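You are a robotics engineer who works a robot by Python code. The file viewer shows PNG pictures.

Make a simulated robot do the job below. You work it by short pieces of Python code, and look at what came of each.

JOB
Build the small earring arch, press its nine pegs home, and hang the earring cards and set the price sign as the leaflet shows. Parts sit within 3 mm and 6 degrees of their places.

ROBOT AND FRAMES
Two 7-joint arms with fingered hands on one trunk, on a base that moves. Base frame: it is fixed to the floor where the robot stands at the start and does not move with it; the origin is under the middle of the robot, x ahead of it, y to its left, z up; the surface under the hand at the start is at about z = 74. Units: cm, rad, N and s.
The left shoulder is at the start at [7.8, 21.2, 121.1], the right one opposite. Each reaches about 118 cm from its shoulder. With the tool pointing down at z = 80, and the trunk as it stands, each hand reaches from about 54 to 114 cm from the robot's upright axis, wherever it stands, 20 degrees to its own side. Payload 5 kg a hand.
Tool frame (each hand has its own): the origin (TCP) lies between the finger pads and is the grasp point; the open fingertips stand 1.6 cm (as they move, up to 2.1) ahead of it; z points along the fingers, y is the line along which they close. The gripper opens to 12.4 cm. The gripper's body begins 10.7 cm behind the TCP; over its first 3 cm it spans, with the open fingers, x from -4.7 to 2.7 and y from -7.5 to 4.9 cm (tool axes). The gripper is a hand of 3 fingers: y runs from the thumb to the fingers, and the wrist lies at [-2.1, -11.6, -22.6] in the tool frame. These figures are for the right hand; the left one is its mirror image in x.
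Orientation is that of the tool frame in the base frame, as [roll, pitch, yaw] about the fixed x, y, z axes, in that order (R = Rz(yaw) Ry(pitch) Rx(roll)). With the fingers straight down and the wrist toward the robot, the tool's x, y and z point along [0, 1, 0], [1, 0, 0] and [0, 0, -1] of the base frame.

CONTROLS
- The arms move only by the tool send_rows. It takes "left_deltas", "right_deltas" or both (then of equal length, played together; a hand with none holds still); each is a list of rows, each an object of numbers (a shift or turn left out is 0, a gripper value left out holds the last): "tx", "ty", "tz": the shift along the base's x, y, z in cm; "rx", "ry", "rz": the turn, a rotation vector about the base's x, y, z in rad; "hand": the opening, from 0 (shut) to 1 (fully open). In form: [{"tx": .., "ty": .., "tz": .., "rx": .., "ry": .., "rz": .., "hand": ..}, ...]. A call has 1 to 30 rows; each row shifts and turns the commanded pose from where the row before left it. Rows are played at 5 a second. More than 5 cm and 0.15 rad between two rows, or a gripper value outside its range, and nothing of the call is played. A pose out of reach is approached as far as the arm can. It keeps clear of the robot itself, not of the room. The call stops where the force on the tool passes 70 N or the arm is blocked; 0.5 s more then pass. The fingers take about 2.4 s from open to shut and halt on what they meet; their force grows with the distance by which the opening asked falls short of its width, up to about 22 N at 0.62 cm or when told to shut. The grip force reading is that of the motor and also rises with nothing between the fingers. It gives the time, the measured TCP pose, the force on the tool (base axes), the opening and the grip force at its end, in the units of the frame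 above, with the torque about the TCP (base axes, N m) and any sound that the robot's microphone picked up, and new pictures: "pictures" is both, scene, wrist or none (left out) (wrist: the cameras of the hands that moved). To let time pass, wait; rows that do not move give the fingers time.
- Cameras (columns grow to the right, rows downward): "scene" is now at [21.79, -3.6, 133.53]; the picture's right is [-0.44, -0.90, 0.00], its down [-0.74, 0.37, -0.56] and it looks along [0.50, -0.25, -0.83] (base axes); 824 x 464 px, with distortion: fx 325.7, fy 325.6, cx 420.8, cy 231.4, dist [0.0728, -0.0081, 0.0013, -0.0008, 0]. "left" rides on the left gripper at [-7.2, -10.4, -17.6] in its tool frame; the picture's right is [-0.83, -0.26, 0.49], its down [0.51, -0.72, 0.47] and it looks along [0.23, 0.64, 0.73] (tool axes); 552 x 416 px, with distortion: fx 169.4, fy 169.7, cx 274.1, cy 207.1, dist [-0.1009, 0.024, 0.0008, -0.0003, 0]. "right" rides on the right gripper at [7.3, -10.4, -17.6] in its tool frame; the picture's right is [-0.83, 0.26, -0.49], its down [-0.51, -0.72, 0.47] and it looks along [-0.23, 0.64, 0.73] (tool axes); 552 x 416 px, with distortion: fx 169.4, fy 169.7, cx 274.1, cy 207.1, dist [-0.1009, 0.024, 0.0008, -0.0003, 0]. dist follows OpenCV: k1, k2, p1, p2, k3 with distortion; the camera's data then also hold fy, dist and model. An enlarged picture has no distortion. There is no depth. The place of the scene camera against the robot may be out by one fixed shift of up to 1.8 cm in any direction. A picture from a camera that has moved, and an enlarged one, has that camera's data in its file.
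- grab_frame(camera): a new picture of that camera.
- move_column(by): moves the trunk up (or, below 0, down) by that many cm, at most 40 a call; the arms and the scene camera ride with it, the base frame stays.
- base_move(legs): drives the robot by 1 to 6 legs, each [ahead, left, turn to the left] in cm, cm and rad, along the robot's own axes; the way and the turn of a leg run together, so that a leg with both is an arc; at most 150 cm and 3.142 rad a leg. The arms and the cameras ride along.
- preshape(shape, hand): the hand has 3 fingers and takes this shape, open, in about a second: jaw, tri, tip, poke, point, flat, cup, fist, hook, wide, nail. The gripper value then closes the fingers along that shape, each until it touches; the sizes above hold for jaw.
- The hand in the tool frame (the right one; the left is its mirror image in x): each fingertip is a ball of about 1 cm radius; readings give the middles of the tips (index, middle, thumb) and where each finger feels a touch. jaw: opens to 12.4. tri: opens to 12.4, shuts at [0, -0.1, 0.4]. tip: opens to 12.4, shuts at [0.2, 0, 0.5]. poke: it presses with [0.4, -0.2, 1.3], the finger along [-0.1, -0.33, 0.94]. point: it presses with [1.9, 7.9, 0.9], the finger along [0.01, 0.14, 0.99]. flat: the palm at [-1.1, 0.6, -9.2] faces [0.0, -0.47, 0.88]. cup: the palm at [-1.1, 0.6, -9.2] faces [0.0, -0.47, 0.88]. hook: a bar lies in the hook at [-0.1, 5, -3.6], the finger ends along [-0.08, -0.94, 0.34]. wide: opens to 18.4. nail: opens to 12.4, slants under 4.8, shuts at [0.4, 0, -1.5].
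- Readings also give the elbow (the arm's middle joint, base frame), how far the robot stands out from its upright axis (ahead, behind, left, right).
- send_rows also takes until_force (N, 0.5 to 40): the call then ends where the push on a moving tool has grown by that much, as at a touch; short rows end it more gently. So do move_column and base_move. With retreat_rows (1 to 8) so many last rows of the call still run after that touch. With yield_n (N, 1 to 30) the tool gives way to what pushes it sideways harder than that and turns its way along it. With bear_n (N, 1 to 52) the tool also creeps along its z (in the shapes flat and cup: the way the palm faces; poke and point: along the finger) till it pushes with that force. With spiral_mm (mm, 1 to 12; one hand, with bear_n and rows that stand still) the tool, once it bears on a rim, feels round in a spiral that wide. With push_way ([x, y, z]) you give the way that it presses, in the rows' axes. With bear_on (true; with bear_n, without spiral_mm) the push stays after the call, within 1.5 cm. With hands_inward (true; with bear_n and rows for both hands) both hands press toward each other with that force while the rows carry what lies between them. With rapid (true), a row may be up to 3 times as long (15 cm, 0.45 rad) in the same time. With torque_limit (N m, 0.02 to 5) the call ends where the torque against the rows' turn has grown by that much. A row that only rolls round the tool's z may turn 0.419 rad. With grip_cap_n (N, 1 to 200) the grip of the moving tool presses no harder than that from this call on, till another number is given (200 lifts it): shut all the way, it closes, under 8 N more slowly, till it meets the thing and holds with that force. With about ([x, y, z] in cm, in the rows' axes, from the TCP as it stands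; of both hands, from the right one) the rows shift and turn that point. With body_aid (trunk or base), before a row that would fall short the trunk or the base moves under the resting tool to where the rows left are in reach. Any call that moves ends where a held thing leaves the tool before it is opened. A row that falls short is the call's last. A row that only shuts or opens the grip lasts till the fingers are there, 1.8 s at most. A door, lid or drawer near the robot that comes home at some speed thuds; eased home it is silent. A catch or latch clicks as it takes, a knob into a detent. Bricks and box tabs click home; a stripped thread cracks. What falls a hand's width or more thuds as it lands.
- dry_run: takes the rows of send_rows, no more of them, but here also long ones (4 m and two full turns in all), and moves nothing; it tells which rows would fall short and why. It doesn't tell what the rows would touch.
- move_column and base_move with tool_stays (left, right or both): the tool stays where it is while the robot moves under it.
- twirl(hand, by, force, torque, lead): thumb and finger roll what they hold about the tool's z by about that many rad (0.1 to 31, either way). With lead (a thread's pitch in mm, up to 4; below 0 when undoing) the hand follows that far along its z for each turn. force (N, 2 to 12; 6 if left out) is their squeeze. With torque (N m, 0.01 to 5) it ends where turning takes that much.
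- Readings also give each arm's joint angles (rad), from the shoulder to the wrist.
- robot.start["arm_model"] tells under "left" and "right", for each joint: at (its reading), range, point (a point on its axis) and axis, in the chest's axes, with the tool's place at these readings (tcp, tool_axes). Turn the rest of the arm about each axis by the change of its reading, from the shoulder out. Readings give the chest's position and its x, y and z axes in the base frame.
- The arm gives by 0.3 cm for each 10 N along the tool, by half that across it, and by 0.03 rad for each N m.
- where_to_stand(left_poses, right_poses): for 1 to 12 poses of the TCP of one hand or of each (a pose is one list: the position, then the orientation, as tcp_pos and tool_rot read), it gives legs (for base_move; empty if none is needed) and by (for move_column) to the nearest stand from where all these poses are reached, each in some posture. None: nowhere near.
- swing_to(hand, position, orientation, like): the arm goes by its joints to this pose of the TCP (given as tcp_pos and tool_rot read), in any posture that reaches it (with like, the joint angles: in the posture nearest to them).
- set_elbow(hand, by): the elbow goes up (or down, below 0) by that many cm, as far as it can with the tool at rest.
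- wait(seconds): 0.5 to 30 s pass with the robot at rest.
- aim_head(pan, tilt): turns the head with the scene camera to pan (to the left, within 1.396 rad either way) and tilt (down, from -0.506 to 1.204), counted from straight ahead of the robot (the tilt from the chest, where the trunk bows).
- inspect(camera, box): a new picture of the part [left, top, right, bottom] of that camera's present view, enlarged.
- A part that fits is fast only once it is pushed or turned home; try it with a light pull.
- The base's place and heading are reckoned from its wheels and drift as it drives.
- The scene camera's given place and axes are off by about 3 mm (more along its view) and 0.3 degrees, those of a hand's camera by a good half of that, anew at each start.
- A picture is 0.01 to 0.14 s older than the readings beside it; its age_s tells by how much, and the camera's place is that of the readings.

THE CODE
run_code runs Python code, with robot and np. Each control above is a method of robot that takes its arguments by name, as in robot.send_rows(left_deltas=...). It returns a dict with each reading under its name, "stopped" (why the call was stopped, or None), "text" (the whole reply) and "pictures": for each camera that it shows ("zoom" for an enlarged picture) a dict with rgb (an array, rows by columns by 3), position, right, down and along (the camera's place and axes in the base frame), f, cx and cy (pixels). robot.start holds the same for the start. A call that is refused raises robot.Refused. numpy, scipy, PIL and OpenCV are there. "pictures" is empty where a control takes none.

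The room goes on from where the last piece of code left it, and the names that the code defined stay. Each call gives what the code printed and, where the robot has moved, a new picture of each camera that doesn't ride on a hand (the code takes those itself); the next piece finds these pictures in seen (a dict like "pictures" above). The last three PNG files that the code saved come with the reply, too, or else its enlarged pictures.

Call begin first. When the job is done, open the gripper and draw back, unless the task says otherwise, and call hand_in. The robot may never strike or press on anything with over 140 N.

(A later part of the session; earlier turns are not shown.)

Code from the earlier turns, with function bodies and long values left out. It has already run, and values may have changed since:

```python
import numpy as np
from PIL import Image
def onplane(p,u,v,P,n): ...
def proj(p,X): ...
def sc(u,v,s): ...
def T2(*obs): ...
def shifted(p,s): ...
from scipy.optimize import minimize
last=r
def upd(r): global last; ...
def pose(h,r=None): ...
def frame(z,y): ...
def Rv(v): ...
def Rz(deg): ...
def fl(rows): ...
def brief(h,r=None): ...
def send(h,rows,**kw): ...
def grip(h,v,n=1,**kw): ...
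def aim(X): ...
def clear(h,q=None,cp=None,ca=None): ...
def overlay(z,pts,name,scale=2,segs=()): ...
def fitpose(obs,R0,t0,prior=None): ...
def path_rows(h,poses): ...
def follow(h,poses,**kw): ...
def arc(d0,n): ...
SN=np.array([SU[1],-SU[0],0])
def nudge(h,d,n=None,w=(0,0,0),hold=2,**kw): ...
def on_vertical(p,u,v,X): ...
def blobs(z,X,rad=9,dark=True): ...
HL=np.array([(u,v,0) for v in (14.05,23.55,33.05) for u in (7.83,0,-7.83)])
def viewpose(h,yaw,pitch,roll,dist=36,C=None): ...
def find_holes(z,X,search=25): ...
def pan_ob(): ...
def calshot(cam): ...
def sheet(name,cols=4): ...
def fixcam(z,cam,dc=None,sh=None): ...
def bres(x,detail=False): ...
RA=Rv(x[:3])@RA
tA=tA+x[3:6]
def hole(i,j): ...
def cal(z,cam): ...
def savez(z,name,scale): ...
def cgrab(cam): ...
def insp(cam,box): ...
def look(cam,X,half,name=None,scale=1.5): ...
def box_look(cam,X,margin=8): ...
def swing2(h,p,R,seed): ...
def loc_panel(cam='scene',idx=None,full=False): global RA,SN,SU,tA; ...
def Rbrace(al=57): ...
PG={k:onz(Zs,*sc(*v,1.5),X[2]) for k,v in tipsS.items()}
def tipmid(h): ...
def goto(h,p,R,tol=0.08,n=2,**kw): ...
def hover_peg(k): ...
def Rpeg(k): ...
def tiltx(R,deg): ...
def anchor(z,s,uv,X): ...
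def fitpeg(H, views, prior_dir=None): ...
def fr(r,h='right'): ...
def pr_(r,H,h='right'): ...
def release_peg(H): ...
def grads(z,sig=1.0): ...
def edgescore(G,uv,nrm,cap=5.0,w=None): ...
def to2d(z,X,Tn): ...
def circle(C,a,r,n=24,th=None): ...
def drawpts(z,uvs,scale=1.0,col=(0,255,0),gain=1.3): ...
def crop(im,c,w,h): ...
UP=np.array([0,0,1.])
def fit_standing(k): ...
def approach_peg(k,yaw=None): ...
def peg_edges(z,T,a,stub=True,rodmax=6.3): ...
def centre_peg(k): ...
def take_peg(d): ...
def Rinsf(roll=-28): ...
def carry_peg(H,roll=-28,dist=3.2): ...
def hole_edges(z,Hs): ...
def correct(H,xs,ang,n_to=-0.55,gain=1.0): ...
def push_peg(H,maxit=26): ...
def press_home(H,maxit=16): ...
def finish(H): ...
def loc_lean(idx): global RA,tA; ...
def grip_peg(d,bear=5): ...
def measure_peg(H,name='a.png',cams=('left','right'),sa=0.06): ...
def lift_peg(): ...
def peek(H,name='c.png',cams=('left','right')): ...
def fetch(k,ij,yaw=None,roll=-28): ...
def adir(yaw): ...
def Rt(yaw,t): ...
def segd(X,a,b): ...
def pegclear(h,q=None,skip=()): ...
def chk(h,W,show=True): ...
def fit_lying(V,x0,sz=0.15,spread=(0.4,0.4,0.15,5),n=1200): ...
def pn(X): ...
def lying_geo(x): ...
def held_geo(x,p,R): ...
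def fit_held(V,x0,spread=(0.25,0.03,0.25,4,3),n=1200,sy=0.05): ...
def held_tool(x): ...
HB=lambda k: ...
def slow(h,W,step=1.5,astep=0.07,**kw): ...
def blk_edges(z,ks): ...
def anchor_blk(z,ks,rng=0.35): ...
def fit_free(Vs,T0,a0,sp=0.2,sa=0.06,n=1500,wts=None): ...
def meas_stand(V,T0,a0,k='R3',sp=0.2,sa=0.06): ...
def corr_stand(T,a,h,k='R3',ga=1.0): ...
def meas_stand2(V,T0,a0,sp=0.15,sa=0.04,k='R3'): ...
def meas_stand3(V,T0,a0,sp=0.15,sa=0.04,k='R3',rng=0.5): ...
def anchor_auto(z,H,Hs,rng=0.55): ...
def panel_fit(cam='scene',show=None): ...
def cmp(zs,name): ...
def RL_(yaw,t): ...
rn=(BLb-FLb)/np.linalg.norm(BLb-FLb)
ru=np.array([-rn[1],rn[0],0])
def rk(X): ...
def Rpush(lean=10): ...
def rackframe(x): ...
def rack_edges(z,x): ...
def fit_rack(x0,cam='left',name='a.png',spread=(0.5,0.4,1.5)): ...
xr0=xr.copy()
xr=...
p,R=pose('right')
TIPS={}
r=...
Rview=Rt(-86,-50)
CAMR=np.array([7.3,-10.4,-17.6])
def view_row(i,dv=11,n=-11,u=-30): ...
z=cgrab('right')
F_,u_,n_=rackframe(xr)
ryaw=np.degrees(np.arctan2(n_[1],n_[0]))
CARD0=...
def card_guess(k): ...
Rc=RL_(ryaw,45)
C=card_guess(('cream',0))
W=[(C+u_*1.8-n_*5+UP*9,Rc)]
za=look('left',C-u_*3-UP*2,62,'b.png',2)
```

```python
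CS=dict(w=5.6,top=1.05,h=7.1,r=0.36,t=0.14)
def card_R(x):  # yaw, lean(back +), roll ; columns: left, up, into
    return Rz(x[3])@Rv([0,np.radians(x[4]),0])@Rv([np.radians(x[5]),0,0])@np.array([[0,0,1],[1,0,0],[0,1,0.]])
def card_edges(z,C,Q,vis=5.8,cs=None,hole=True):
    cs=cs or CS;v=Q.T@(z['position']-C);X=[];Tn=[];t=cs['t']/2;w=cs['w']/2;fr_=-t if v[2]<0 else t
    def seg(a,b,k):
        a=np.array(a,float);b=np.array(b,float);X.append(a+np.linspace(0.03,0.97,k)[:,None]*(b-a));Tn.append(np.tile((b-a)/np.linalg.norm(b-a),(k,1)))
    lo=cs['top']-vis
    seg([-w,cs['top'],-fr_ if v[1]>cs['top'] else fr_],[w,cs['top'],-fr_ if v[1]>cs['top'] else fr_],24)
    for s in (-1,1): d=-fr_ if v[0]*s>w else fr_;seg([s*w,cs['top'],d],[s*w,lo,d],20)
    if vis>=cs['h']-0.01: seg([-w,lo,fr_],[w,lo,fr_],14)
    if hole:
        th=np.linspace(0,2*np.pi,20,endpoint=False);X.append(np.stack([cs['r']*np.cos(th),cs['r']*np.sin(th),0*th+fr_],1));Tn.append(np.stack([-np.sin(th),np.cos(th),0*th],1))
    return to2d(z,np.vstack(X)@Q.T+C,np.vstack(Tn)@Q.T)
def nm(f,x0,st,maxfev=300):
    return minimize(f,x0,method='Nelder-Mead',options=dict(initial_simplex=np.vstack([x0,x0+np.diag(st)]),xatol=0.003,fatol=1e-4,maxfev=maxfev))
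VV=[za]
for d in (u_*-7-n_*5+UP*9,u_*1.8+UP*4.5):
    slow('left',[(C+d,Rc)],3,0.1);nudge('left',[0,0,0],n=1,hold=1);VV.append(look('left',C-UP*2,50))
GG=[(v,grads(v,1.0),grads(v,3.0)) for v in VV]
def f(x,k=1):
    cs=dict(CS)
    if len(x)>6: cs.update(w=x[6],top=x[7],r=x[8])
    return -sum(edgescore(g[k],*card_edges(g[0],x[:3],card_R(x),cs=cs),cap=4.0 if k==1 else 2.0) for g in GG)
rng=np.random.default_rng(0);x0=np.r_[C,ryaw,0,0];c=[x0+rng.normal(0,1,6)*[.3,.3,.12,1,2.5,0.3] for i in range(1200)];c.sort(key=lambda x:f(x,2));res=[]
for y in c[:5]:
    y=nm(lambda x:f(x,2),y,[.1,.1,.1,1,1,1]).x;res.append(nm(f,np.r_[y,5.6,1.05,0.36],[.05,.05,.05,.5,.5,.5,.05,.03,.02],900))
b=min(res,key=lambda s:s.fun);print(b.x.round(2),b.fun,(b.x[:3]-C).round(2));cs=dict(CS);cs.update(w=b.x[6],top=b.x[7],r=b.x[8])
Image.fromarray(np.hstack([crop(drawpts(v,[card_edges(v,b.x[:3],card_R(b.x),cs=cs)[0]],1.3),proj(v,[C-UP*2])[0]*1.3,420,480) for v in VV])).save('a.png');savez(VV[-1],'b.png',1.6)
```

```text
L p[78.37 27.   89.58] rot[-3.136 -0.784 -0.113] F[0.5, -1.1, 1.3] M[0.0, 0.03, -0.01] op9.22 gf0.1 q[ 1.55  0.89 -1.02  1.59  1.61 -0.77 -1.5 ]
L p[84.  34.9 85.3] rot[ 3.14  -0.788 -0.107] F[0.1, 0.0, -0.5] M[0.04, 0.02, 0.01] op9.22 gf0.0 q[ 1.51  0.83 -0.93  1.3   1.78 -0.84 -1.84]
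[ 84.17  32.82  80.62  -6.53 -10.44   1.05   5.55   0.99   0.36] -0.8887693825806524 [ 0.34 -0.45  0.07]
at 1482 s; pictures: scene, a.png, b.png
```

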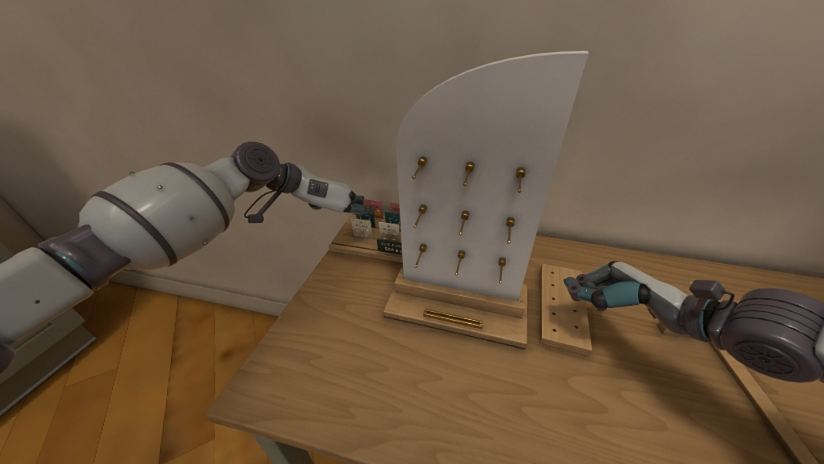

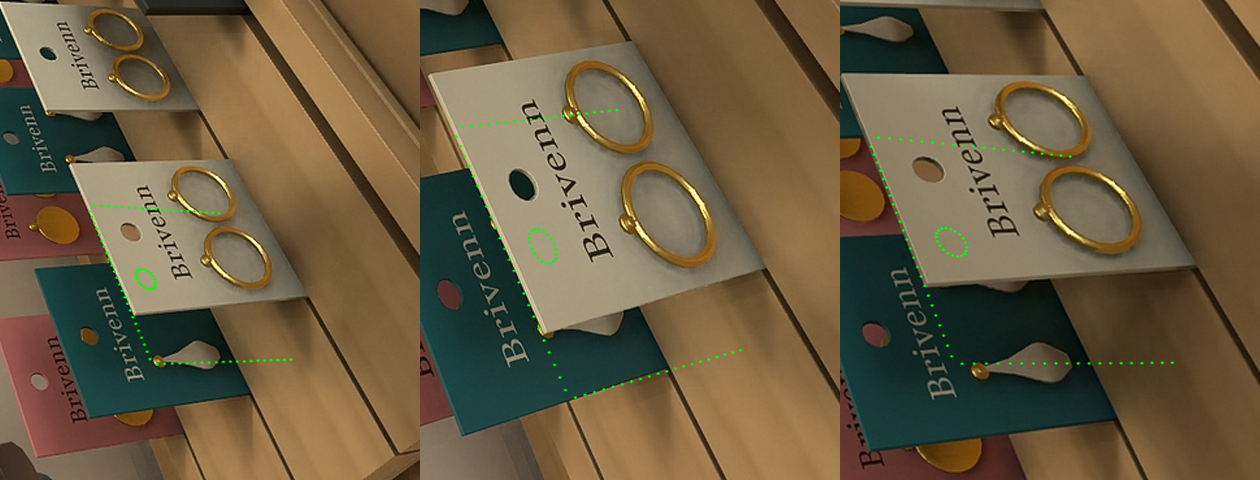

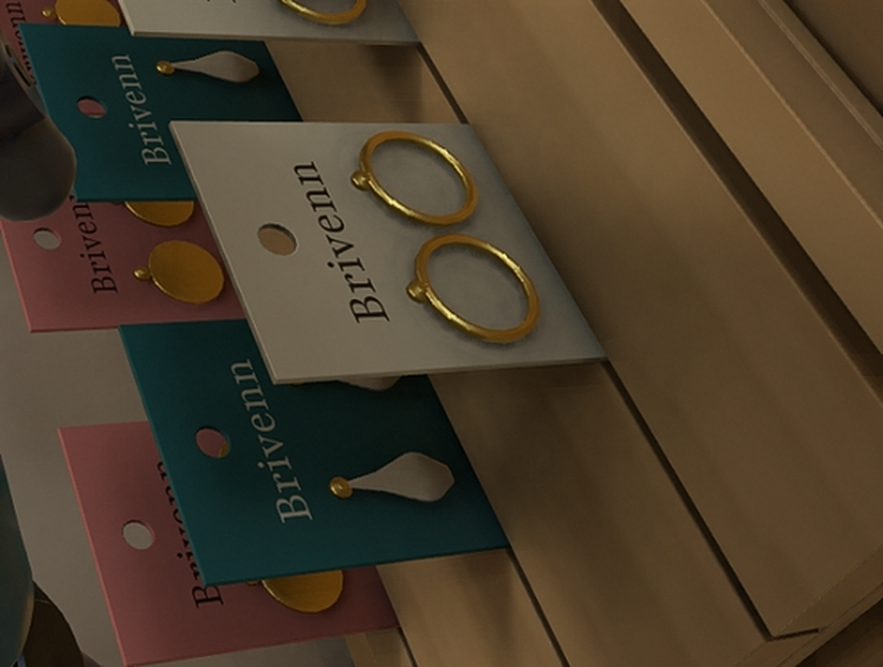

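```python
c=[np.r_[C+u_*du+n_*(dn+np.radians(le)*5.5)+UP*dz,ryaw,le,0] for du in np.arange(-3,1.5,0.15) for le in (-6,-3,0,3,6) for dn in (-0.3,0,0.3) for dz in (-0.1,0.1)]
c.sort(key=lambda x:f(x,2));res=[]
for y in c[:5]:
    y=nm(lambda x:f(x,2),y,[.1,.1,.1,1,1,1]).x;res.append(nm(f,np.r_[y,5.6,1.05,0.36],[.05,.05,.05,.5,.5,.5,.05,.03,.02],900))
b=min(res,key=lambda s:s.fun);print(b.x.round(2),b.fun,(b.x[:3]-C)@u_,(b.x[:3]-C)@n_);cs=dict(CS);cs.update(w=b.x[6],top=b.x[7],r=b.x[8])
Image.fromarray(np.hstack([crop(drawpts(v,[card_edges(v,b.x[:3],card_R(b.x),cs=cs)[0]],1.3),proj(v,[b.x[:3]-UP*2])[0]*1.3,420,480) for v in VV])).save('a.png')
```

```text
[82.95 31.88 81.16 -5.62 -2.18  0.23  5.46  1.04  0.34] -2.3732306106232626 -1.4851589421332012 -0.7218842090823908
at 1482 s; pictures: a.png
```

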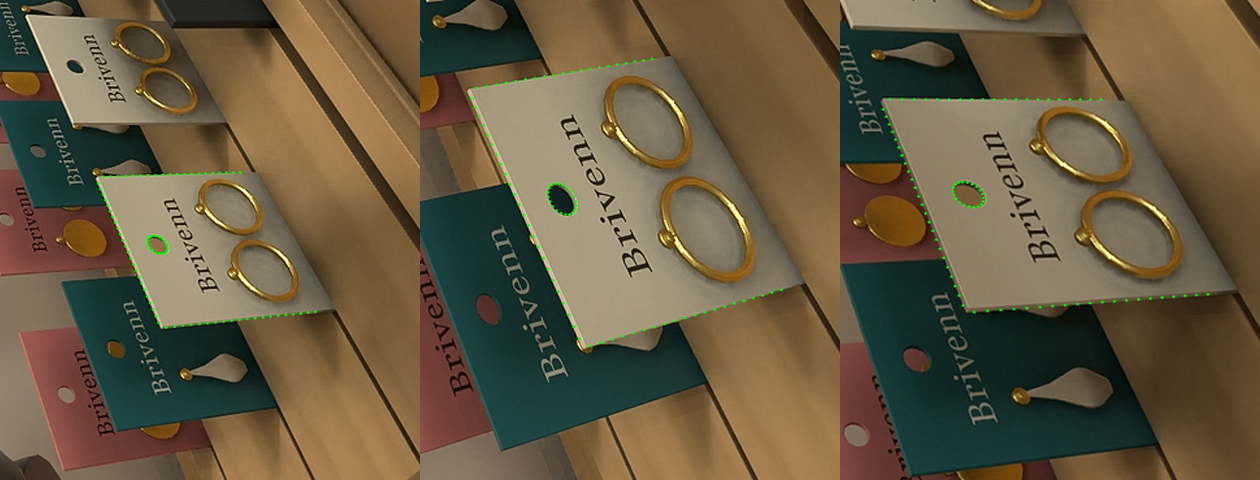

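```python
CS.update(w=5.48,top=1.04,r=0.345);xc0=b.x[:6].copy()
def fit_card(Vs,x0,du=1.0,dn=0.3,vis=6.0,lean=True,sig=None,n_best=4):
    G=[(v,grads(v,1.0),grads(v,3.0)) for v in Vs];x0=np.array(x0,float);Q=card_R(x0);uu=Q[:,0];nn=np.cross(uu,UP)
    sig=np.array(sig if sig is not None else [9,9,0.25,1.5,5,1.0])
    def f(x,k=1): return -np.mean([edgescore(g[k],*card_edges(g[0],x[:3],card_R(x),vis),cap=4.0 if k==1 else 2.0) for g in G])+0.01*(((x-x0)/sig)**2).sum()
    c=[x0+np.r_[uu*a+nn*b_+UP*dz,0,le,0] for a in np.arange(-du,du+.01,0.15) for b_ in np.arange(-dn,dn+.01,0.15) for le in ((-3,0,3) if lean else (0,)) for dz in (0,)]
    c.sort(key=lambda x:f(x,2));res=[]
    for y in c[:n_best]:
        y=nm(lambda x:f(x,2),y,[.1,.1,.1,1,1,1],200).x;res.append(nm(f,y,[.05,.05,.05,.5,.5,.5],400))
    b=min(res,key=lambda s:s.fun);return b.x,-b.fun
def show_card(Vs,xs,name,vis=6.0,scale=1.3,size=(420,480)):
    Image.fromarray(np.hstack([crop(drawpts(v,[card_edges(v,x[:3],card_R(x),vis)[0] for x in xs],scale),proj(v,[xs[0][:3]-UP*2])[0]*scale,*size) for v in Vs])).save(name)
for i,v in enumerate(VV):
    x,s=fit_card([v],xc0,0.3,0.15);print(i,(x-xc0).round(2),round(s,2))
zs=look('scene',xc0[:3]-u_*3,40);x,s=fit_card([zs],xc0,0.45,0.15,sig=[9,9,9,.5,1,.5]);d=x[:3]-xc0[:3];print('scene',d.round(2),round(s,2));
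Image.fromarray(drawpts(zs,[card_edges(zs,xc0[:3],card_R(xc0))[0]],1.2)).save('b.png')
CARDS={('cream',0):xc0};off=xc0[:3]-card_guess(('cream',0))
for k in CARD0:
    if k not in CARDS: CARDS[k]=np.r_[card_guess(k)+off,xc0[3:]]
for k in [('cream',1),('teal',0),('pink',0)]:
    x,s=fit_card([za],CARDS[k],1.0,0.45,vis=4);CARDS[k]=x;print(k,((x[:3]-xc0[:3])@u_).round(2),((x[:3]-xc0[:3])@n_).round(2),x[2:].round(2),round(s,2))
Image.fromarray(drawpts(za,[card_edges(za,x[:3],card_R(x),5)[0] for x in CARDS.values()],1.6)).save('a.png')
```

```text
0 [ 0.08 -0.06 -0.05  0.07 -0.14 -0.15] 0.81
1 [ 0.08 -0.02 -0.02 -0.1  -0.21 -0.05] 0.8
2 [ 0.05 -0.06 -0.06  0.   -0.49  0.01] 0.78
scene [ 1.01  0.24 -0.54] 0.72
('cream', 1) -8.01 0.2 [81.07 -5.32 -2.12  0.37] 0.83
('teal', 0) 0.93 4.83 [81.14 -5.78 -1.9   0.15] 0.69
('pink', 0) 0.22 9.61 [81.13 -5.92 -1.48  0.21] 0.6
at 1482 s; pictures: b.png, a.png
```

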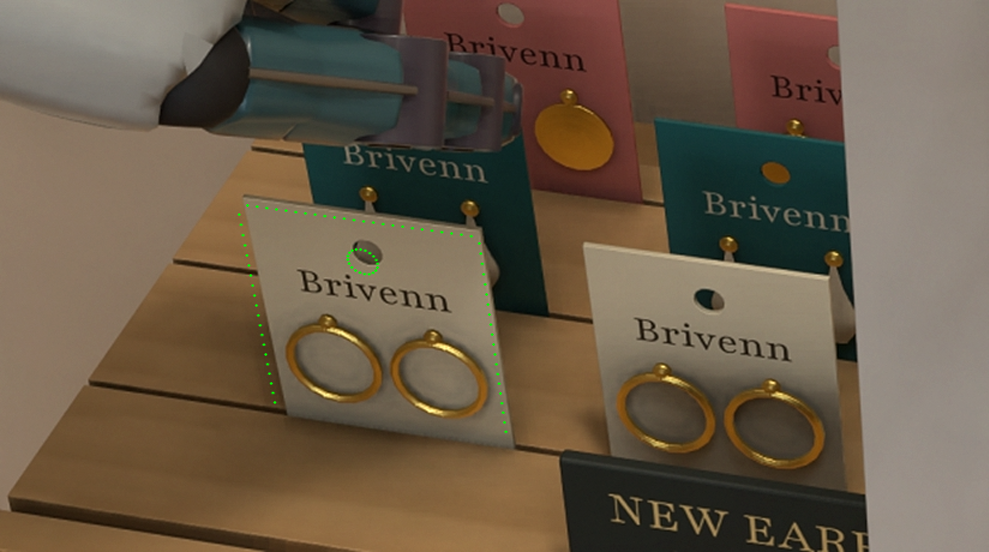

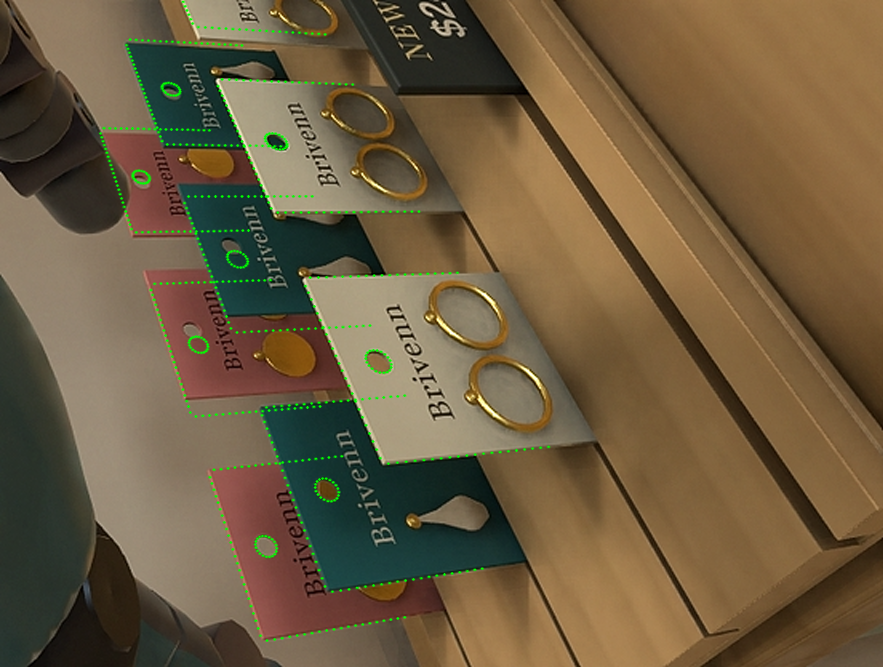

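```python
PCL=np.array([-0.04,-0.08,0.5]);DV=0.45
def pinch_pt(x): return x[:3]-card_R(x)[:,1]*DV
xc=xc0+np.r_[0.06,-0.04,-0.04,0,0,0];cy=-5.7;Rc=RL_(cy,45);uc=adir(cy+90)
G=pinch_pt(xc)+uc*1.55
goto('left',G+UP*3-Rc@PCL,Rc,step=1.0);goto('left',G+UP*1.3-Rc@PCL,Rc,step=0.5,until_force=2);brief('left')
zs=look('scene',xc0[:3]-u_*3,30,'b.png',1.2);zl=look('left',xc0[:3]-UP*1.5-u_*1.5,55,'a.png',1.6)
```

```text
L p[82.86 33.22 82.35] rot[-3.138 -0.786 -0.101] F[0.2, 0.2, -0.7] M[0.02, 0.02, 0.0] op9.22 gf0.1 q[ 1.47  0.83 -0.94  1.34  1.74 -0.8  -1.79]
at 1485 s; pictures: scene, b.png, a.png
```

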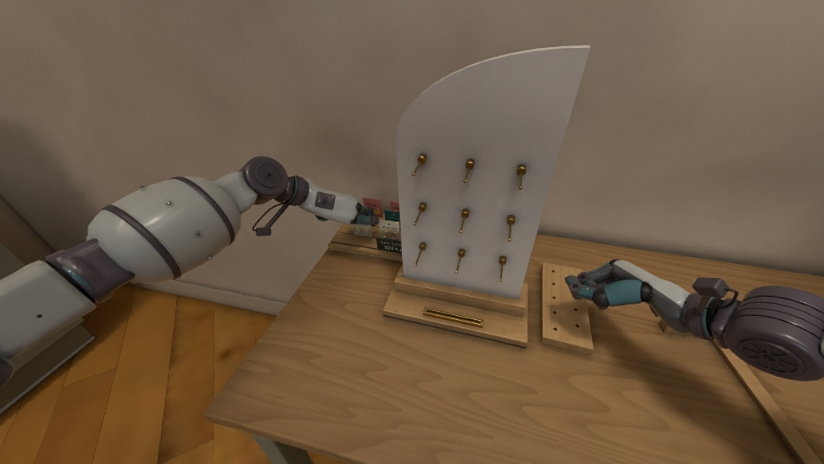

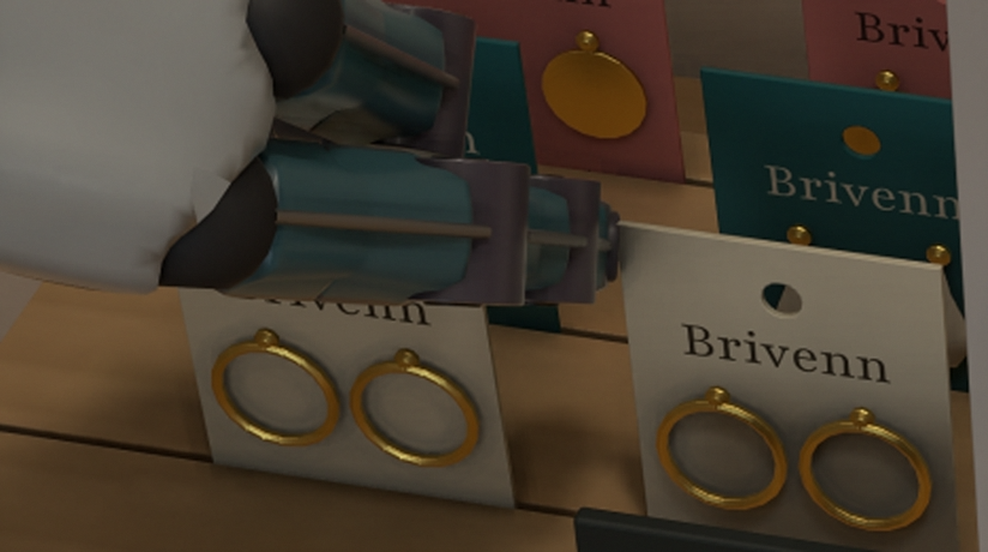

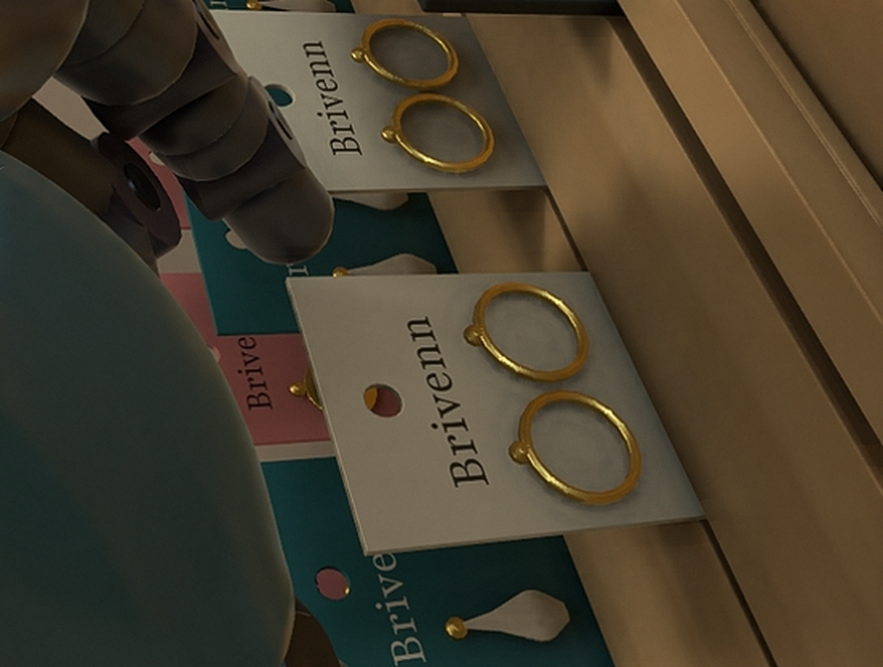

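```python
x,s=fit_card([zl],xc,0.3,0.15);print((x-xc).round(2),round(s,2));xc=x
G=pinch_pt(xc)+uc*1.75
goto('left',G-Rc@PCL,Rc,step=0.4,until_force=2);brief('left')
r=send('left',[{'hand':v} for v in np.linspace(0.72,0.5,8)]+[{}],grip_cap_n=3);brief('left')
zl=look('left',xc[:3]-UP*1.5,60,'a.png',1.6)
r=send('left',[{'hand':0.0},{},{},{}],grip_cap_n=3);brief('left');print(r['left_fingertips'])
zl=look('left',xc[:3]-UP*1.5+uc*1.5,60,'b.png',1.6)
```

```text
[ 0.05 -0.1   0.04 -0.09  0.   -0.1 ] 0.78
L p[82.98 33.52 81.12] rot[ 3.13  -0.779 -0.089] F[-0.8, 0.1, 0.1] M[0.02, -0.01, 0.01] op9.22 gf0.0 q[ 1.46  0.82 -0.92  1.32  1.76 -0.8  -1.82]
L p[82.96 33.53 81.12] rot[ 3.13  -0.779 -0.089] F[-0.8, -0.2, -0.2] M[0.0, 0.0, -0.01] op6.08 gf0.1 q[ 1.46  0.82 -0.93  1.32  1.76 -0.8  -1.82]
L p[82.94 33.54 81.13] rot[ 3.13  -0.779 -0.089] F[-1.4, 0.2, 0.1] M[-0.01, 0.03, 0.03] op4.58 gf2.8 q[ 1.46  0.82 -0.93  1.32  1.76 -0.8  -1.82] left_touch:[[0.53, 2.69, 1.0], None, [0.62, -2.79, 1.04]]
[[-0.09, 3.09, 0.47], [1.33, -0.41, -6.45], [-0.02, -3.38, 0.31]]
at 1491 s; pictures: scene, a.png, b.png
```

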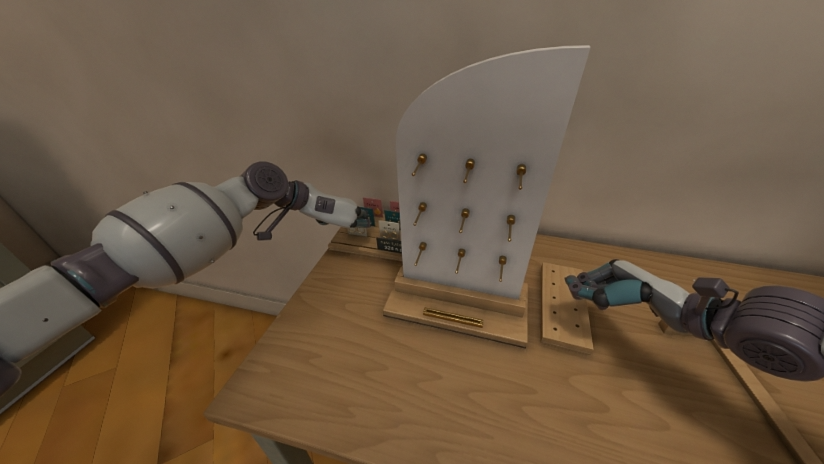

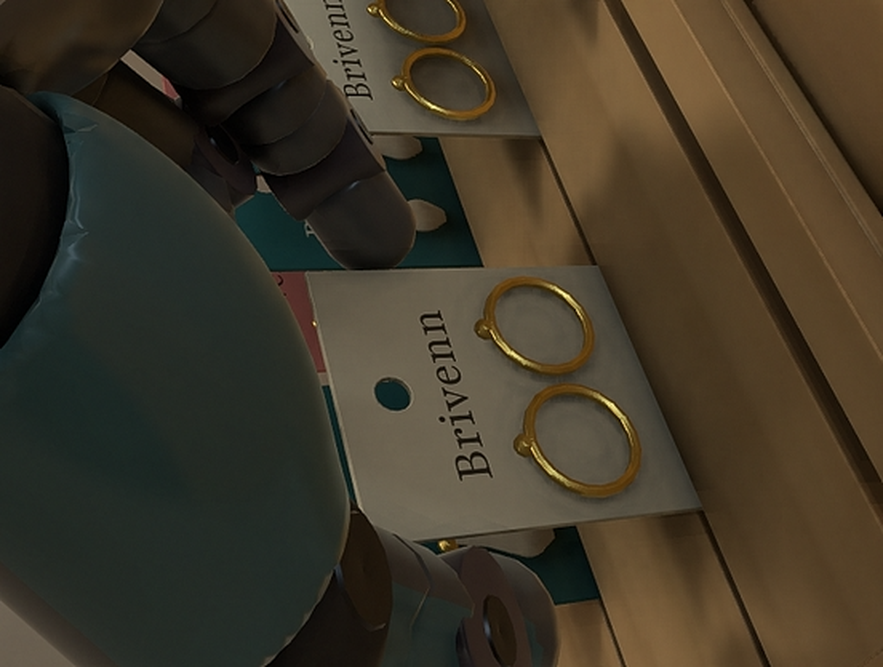

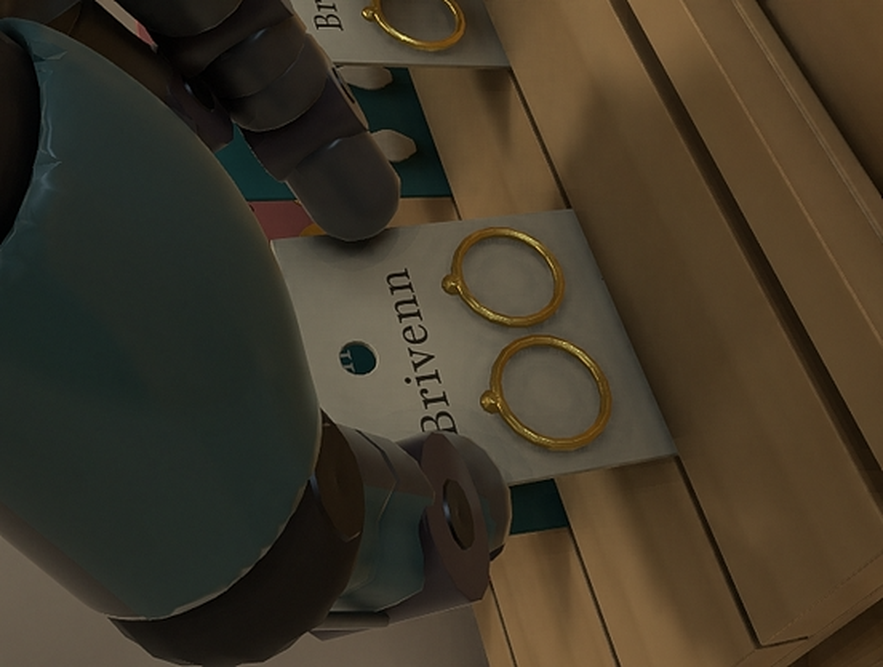

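```python
p,R=pose('left');t=np.array([last['left_touch'][0],last['left_touch'][2]]);cw=p+R@t.mean(0)
x0=np.r_[cw+UP*0.45,cy,4,0];x,s=fit_card([zl],x0,0.3,0.3,sig=[9,9,0.5,2,5,2]);show_card([zl],[x],'a.png',scale=1.6,size=(700,600))
nc=adir(cy);d=pinch_pt(x)-cw;print(x.round(2),s,'fit-contact: u',d@uc,'n',d@nc,'z',d[2]);print('moved from before: u',(x[:3]-xc[:3])@uc,'n',(x[:3]-xc[:3])@nc,'pinch centre n vs old plane',(p+R@PCL-pinch_pt(xc))@nc)
r=send('left',[{'hand':0.45},{'hand':0.55},{},{}]);print(r['left_fingertips'])
zl2=look('left',xc[:3]-UP*1.5+uc*1.5,60);x2,s=fit_card([zl2],x,0.3,0.6,sig=[9,9,0.5,2,9,2]);show_card([zl2],[x2],'b.png',scale=1.6,size=(700,600));print(x2.round(2),s,(x2[:3]-xc[:3])@nc)
```

```text
[83.78 33.43 81.11 -5.64  3.1  -0.76] 0.5294429212558502 fit-contact: u -0.07914210008960197 n -0.30112522322390456 z -0.15189489855526972
moved from before: u 1.7614383112941527 n 0.5526226273236644 pinch centre n vs old plane 0.009310702064139455
[[-0.01, 4.37, 0.34], [1.31, -0.43, -5.61], [-0.06, -4.5, 0.31]]
[83.8  33.37 81.1  -5.75  2.87 -0.5 ] 0.6861373553640885 0.5773978134282319
at 1493 s; pictures: scene, a.png, b.png
```

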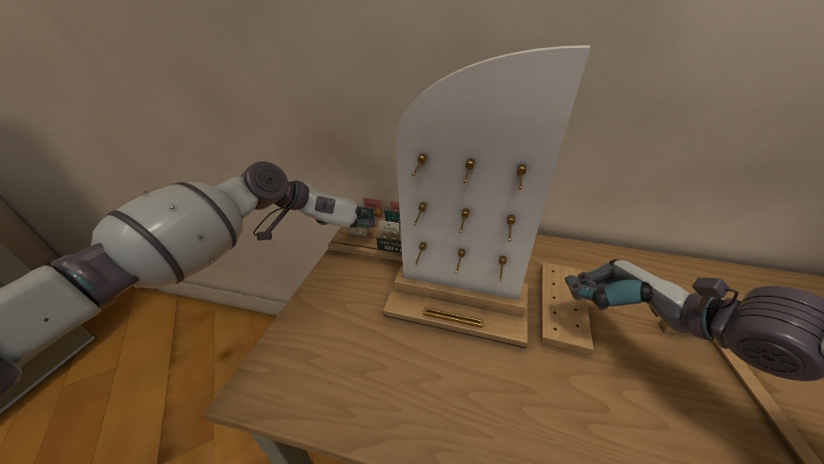

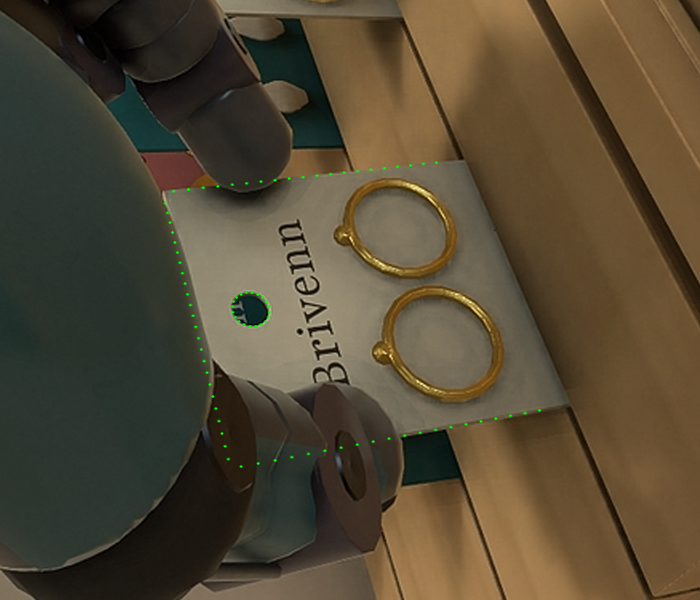

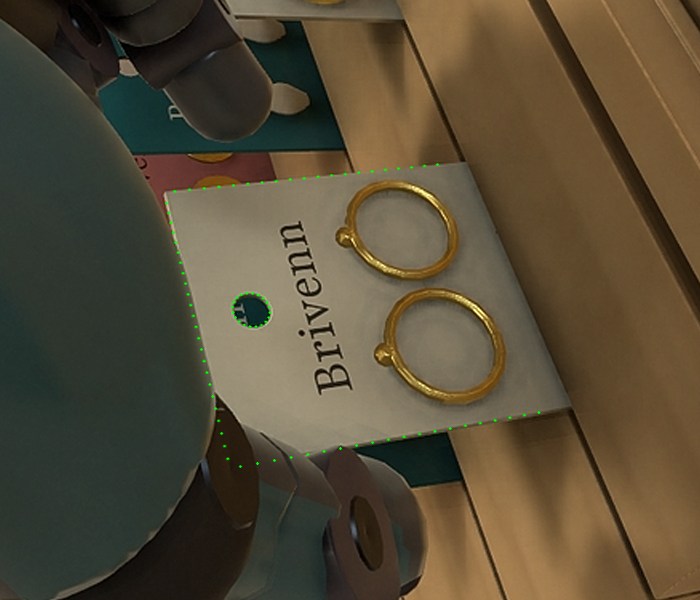

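```python
PCL=np.array([-0.05,-0.1,0.45])
CORR=Rc.T@(nc*0.35+uc*0.05)   # in tool axes
def lookL(X,half):
    z=look('left',X,half);return shifted(z,pose('left')[1]@CORR)
def edge_off(n=3,h='left'):
    out=[]
    for i in range(n):
        r=send(h,[{}]);t=r.get(h+'_touch');f=np.array(r[h+'_fingertips'])
        if t and t[0] and t[2]: out.append([(np.array(t[k])-f[k])@[.707,0,.707] for k in (0,2)]+[f[0][1]-f[2][1],r[h+'_opening']])
    return np.mean(out,0).round(2) if out else None
G=pinch_pt(x2)+R@CORR
goto('left',G-Rc@PCL,Rc,step=0.4,until_force=2)
r=send('left',[{'hand':0.5},{'hand':0.47},{'hand':0.0},{},{}],grip_cap_n=2.5);brief('left');print(r['left_fingertips']);print(edge_off())
zl=lookL(G-UP*1.0,60);x,s=fit_card([zl],np.r_[G+UP*0.45,cy,2,0],0.3,0.3,sig=[9,9,0.5,2,9,2]);show_card([zl],[x],'a.png',scale=1.6,size=(700,600))
p,R=pose('left');d=pinch_pt(x)-(p+R@PCL);print(x.round(2),round(s,2),'u',d@uc,'n',d@nc,'z',d[2])
```

```text
L p[83.83 33.38 81.13] rot[ 3.134 -0.794 -0.09 ] F[-0.3, 0.1, -0.2] M[-0.02, 0.01, 0.01] op4.88 gf3.0 q[ 1.46  0.8  -0.92  1.29  1.76 -0.8  -1.85] left_touch:[[-0.45, 2.82, -0.33], None, [-0.42, -2.7, -0.33]]
[[-0.01, 3.19, 0.57], [1.18, -0.35, -6.3], [0.05, -3.39, 0.29]]
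[-0.89 -0.78  6.54  4.36]
[83.74 33.2  81.01 -5.7  -1.36  1.18] 0.73 u -0.2694500887758874 n -0.34933653695678474 z -0.24227507043018193
at 1499 s; pictures: scene, a.png
```

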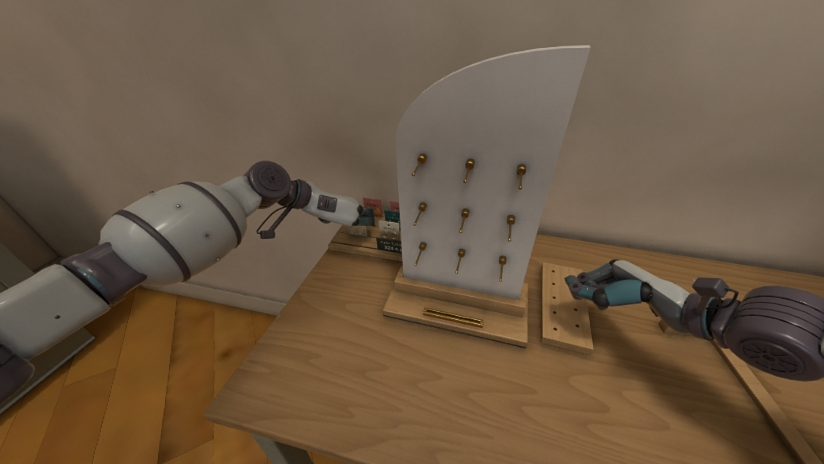

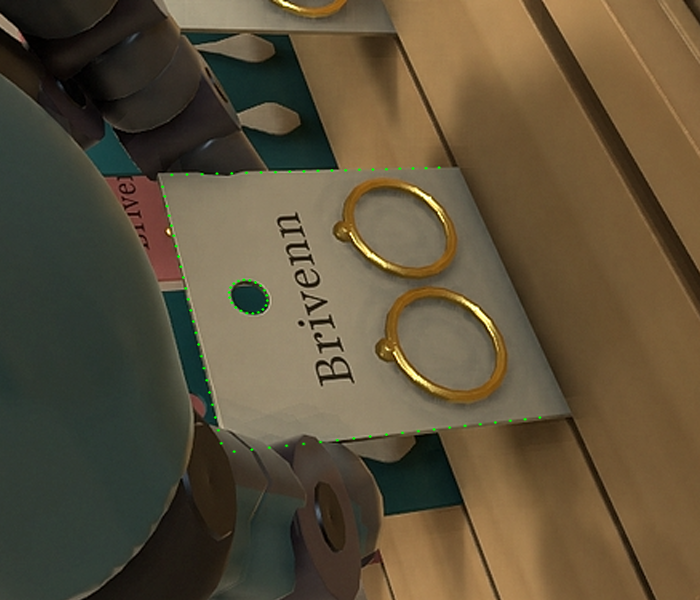

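```python
r=send('left',[{'hand':0.45},{'hand':0.55},{},{}])
zl2=look('left',xc[:3]-UP*1.5+uc*1.5,60);x2,s=fit_card([zl2],x-np.r_[nc*0.35,0,0,0],0.3,0.3,sig=[9,9,0.5,2,9,2]);CARDS[('cream',0)]=x2;print(x2.round(2),s)
p,R=pose('left');slow('left',[(p+UP*3,R),(p+UP*9-nc*3,R)],1.5,0.1)
r=send('left',[{'hand':0.0},{},{},{}],grip_cap_n=4);print(r['left_fingertips'],r['left_opening'],r.get('left_touch'))
def RF(yaw,beta,tilt=0):
    n=adir(yaw);u=adir(yaw+90);b=np.radians(beta);R=frame(-u*np.sin(b)-UP*np.cos(b),n)
    return tiltx(R,-tilt)
pyaw=np.degrees(np.arctan2(SN[1],SN[0]));Rf=RF(pyaw,57,0);print(RF(pyaw,57,20).round(2))
Pm=tA+RA@[6,14,-14]
W=[(np.array([62,36,94]),RF(pyaw-20,40)@np.eye(3)),(np.array([50,26,92]),Rf),(Pm,Rf)];chk('left',W)
W2=[view_row(2)];chk('right',W2)
print(robot.dry_run(left_deltas=fl(path_rows('left',W)))['text'])
```

```text
[83.35 33.25 81.03 -5.8  -1.63  0.61] 0.8016177439484834
L p[80.85 33.74 90.09] rot[ 3.134 -0.794 -0.09 ] F[-1.1, -0.3, -0.8] M[-0.05, 0.03, -0.01] op6.73 gf0.1 q[ 1.54  0.91 -0.94  1.47  1.74 -0.83 -1.67]
[[-0.44, 0.56, 0.48], [1.25, -0.43, -6.37], [-0.02, -1.02, 0.35]] 0.0 None
[[ 0.07  0.97  0.23]
 [ 0.54  0.16 -0.83]
 [-0.84  0.19 -0.51]]
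[ 1.55  1.18 -1.03  1.63  2.09 -0.99 -0.04] 0.0 {}
[ 1.36  1.42 -1.15  2.14  2.   -0.32  0.43] 0.0 {}
[ 1.34  1.16 -1.13  2.19  1.11 -0.39  1.27] 0.0 {'panel': (6.6, 'pip'), 'pegs': (0.8, 'pip', 0)}
[ 2.26  1.3  -1.8   2.08  1.51 -0.47  1.2 ] 0.0 {'panel': (9.2, 'pip')}
every row is in reach
left fingertips at the last pose, as now bent (base frame): [[51.2, 12.1, 90.2], [51.2, 18.8, 92.5], [49.8, 12.7, 90.0]]
at 1506 s; pictures: scene, 1917_zoom.png
```

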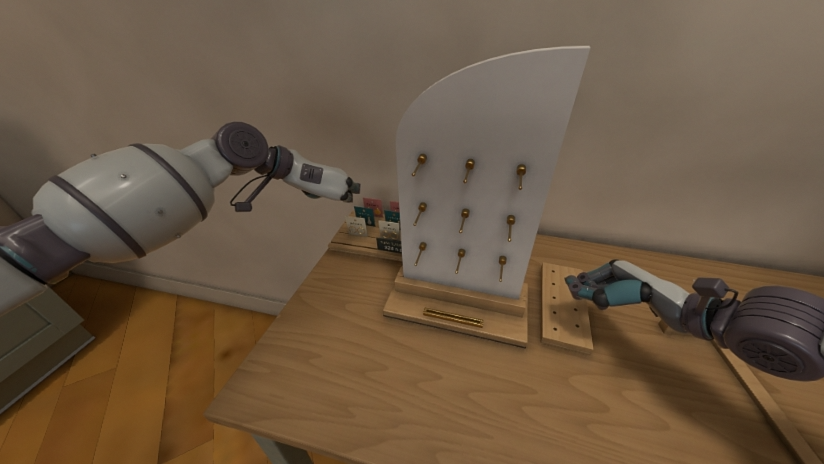

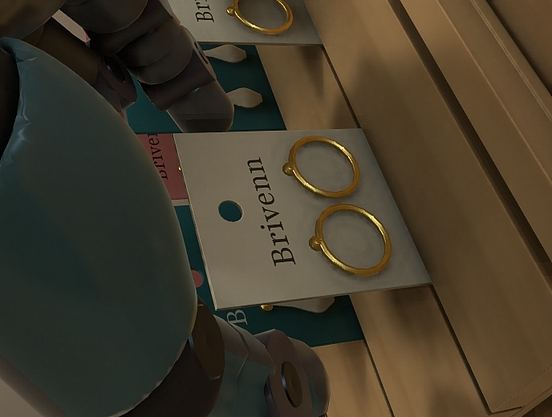

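```python
Pm=tA+RA@[6,14,-17];W[-1]=(Pm,Rf);slow('left',W,3.5,0.12);slow('right',W2,3.5,0.1);grip('left',0.015,3);print(last['left_fingertips'])
p,R=pose('left');zp=look('right',p+R@[0,0,-7],75)
segs=[(p+R@[0,y,2],p+R@[0,y,-16]) for y in (0,5,6,7,-5)]+[(p+R@[0,-7,z_],p+R@[0,8,z_]) for z_ in (0,-4,-8,-12)]
overlay(zp,[p+R@np.array(t) for t in last['left_fingertips']],'a.png',2,segs)
print((R.T@(zp['position']-p)).round(1))
zs=look('scene',p+R@[0,0,-7],110);overlay(zs,[],'b.png',1.3,[(p+R@[x,0,2],p+R@[x,0,-16]) for x in (-3,0,3)])
```

```text
L p[47.98 13.52 90.07] rot[3.133 0.999 1.428] F[-0.4, -0.2, -0.4] M[0.0, -0.02, -0.03] op0.0 gf4.1 q[ 1.32  1.21 -1.15  2.26  1.02 -0.36  1.35]
R p[ 59.01 -15.04 103.12] rot[-3.086 -0.874  1.445] F[-0.6, 0.0, -0.9] M[0.01, -0.01, -0.03] op0.01 gf0.1 q[ 2.26  1.3  -1.81  2.08  1.52 -0.46  1.19]
[[-0.43, 0.6, 0.52], [1.3, -0.4, -6.7], [0.03, -1.14, 0.29]]
[-45.2   5.8  14.1]
at 1514 s; pictures: scene, a.png, b.png
```

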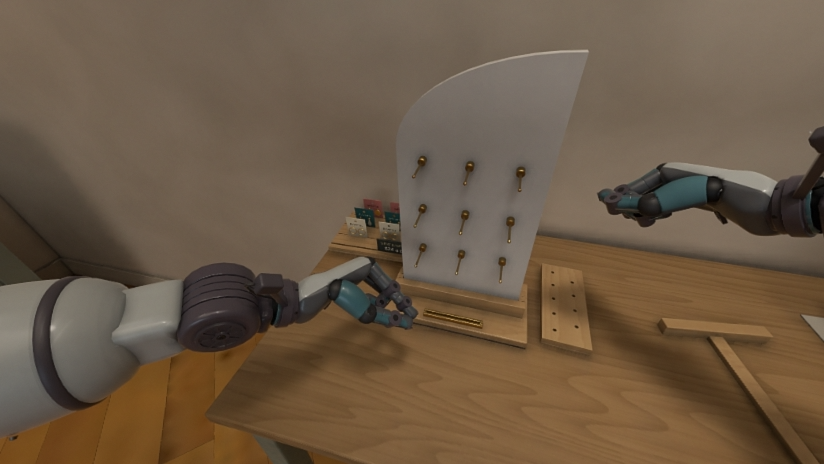

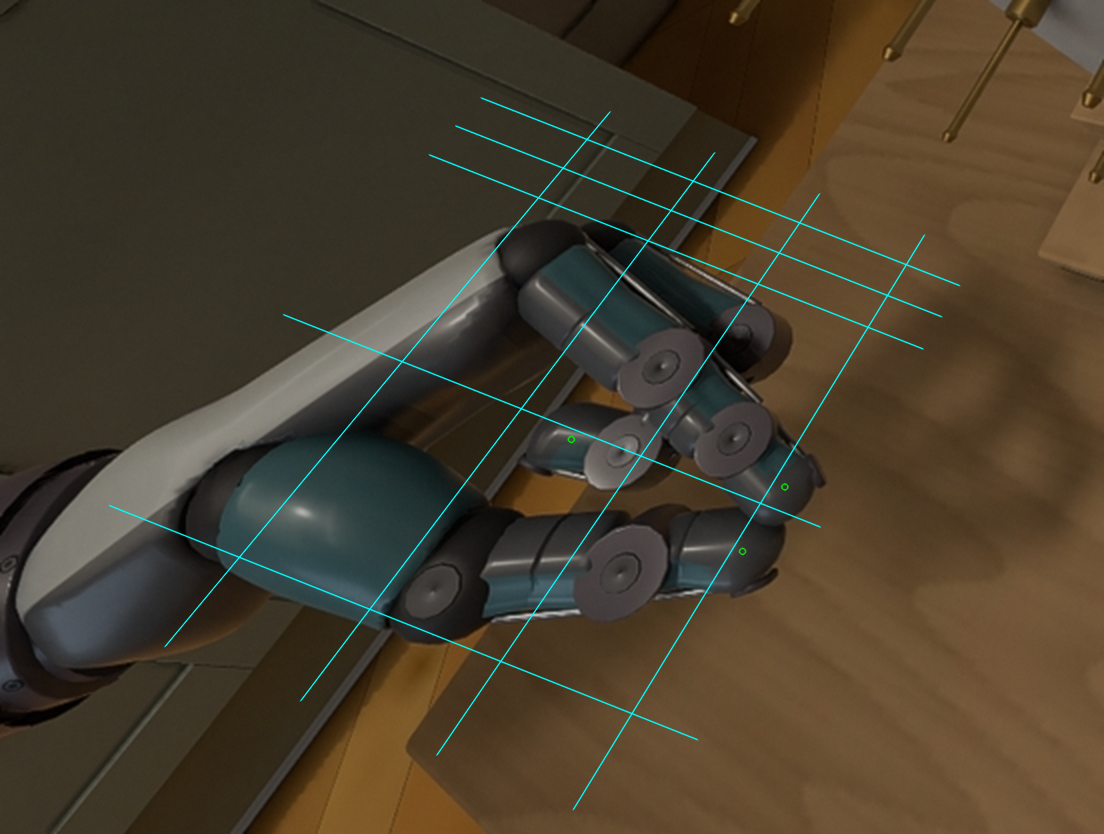

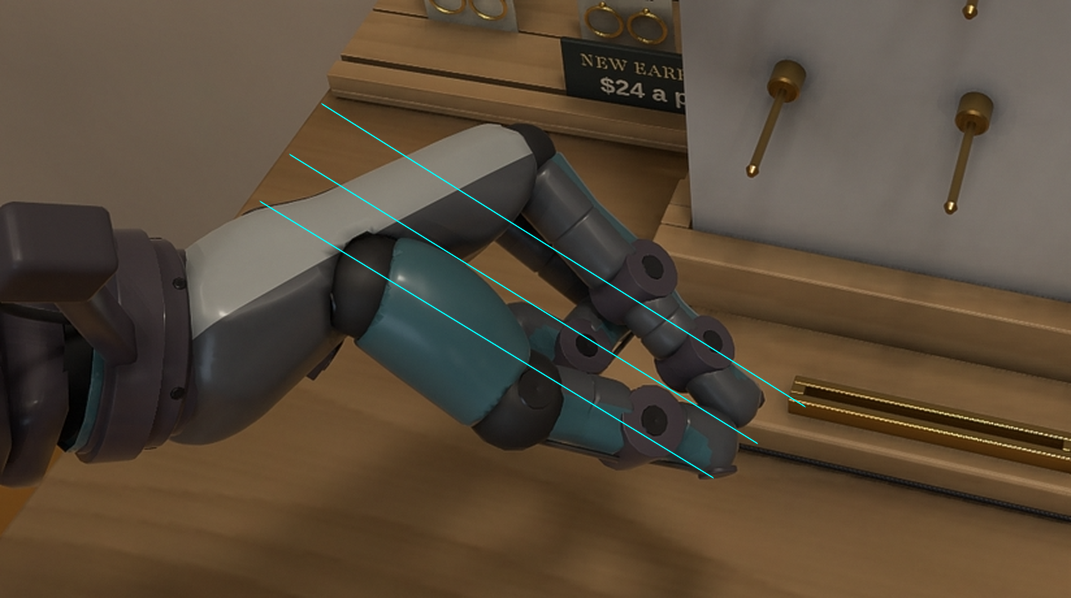

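```python
p,R=pose('left')
for nm_,a_,b_ in [('iPIP',(661,366),(652,266)),('iDIP',(735,438),(711,341)),('mDIP',(624,451),(586,345)),('tIP',(620,572),(654,420)),('tMCP',(433,590),(535,390)),('iMCP',(540,258),(528,150)),('itip',(780,490),(733,397))]:
    X,e=T2((zp,2,*a_),(zs,1.3,*b_));print(nm_,(R.T@(X-p)).round(2),e)
for x_ in (0.2,0.5): print('mPIP',(R.T@(onplane(zp,*sc(740,333,2),p+R@[x_,0,0],R[:,0])-p)).round(2))
# view from the front at the hand's level with the right camera is not available; use silhouettes from the head camera
print((R.T@(zs['position']-p)).round(1))
```

```text
iPIP [-2.03  2.3  -4.24] [0.01, 0.01]
iDIP [-1.55  1.35 -1.25] [0.024, 0.024]
mDIP [ 0.28 -0.07 -4.64] [0.023, 0.023]
tIP [-1.31 -2.26 -2.03] [0.008, 0.008]
tMCP [-1.74 -3.84 -6.  ] [0.011, 0.011]
iMCP [-1.91  3.67 -9.63] [0.088, 0.088]
itip [-0.64  0.55  0.48] [0.062, 0.062]
mPIP [ 0.2   3.61 -3.62]
mPIP [ 0.5   3.6  -3.74]
[-42.5 -30.9 -14.5]
at 1514 s; pictures: none, as the robot has not moved
```

```python
slow('right',[view_row(0,11,-16,-30)],3.5,0.1)
BETA=52;TILT=10;PF=np.array([-0.1,-0.15,0.45])
def grip_pt(x): Q=card_R(x);return x[:3]+Q[:,0]*1.85+Q[:,1]*0.1
Rg=RF(cy,BETA,TILT)
key=('cream',0);G=grip_pt(CARDS[key])
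W=[(np.array([50,30,94]),Rg),(np.array([74,38,93]),Rg),(G-Rg[:,2]*5+UP*1.5-Rg@PF,Rg)];chk('left',W+[(G-Rg@PF,Rg)])
grip('left',0.17,1);slow('left',W,4,0.12);nudge('left',[0,0,0],n=1,hold=0)
zl=look('left',CARDS[key][:3]-UP*2,60);x,s=fit_card([zl],CARDS[key],0.45,0.3);print((x-CARDS[key]).round(2),s);show_card([zl],[x],'a.png',scale=1.5,size=(800,600))
z=cgrab('right');savez(z,'b.png',1.5)
Gp=grip_pt(CARDS[('pink',0)]);print(robot.dry_run(left_deltas=fl(path_rows('left',[(Gp-Rg[:,2]*5+UP*1.5-Rg@PF,Rg),(Gp-Rg@PF,Rg)])))['text'])
```

```text
R p[ 54.48 -14.38  84.04] rot[-3.093 -0.876  1.454] F[-0.1, -0.7, -1.3] M[0.02, -0.03, -0.05] op0.01 gf0.1 q[ 1.85  1.29 -1.8   2.08  0.84 -0.21  1.61]
[ 1.33  1.54 -1.15  2.25  1.21 -0.17  1.17] 0.0 {'panel': (9.8, 'pip'), 'pegs': (5.5, 'pip', 0)}
[ 1.41  1.12 -0.95  1.55  1.99 -0.54  0.27] 0.0 {}
[ 1.43  0.88 -0.89  1.15  2.06 -0.67 -0.01] 0.0 {'wall': (11.2, 'pip')}
[ 1.4   0.81 -0.91  1.13  2.05 -0.61 -0.03] 0.0 {'wall': (10.2, 'pip'), 'table': (7.8, 'pip')}
L p[83.25 39.06 86.1 ] rot[2.976 0.908 1.474] F[-1.0, 0.5, -1.0] M[-0.02, 0.05, 0.0] op1.98 gf0.1 q[ 1.45  0.87 -0.92  1.14  2.07 -0.67 -0.01]
[ 0.08 -0.14 -0.11  0.15  0.15  0.31] 0.579006545501924
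every row is in reach
left fingertips at the last pose, as now bent (base frame): [[94.7, 33.0, 81.4], [91.8, 38.7, 83.7], [90.6, 33.1, 80.9]]
at 1521 s; pictures: scene, a.png, b.png
```

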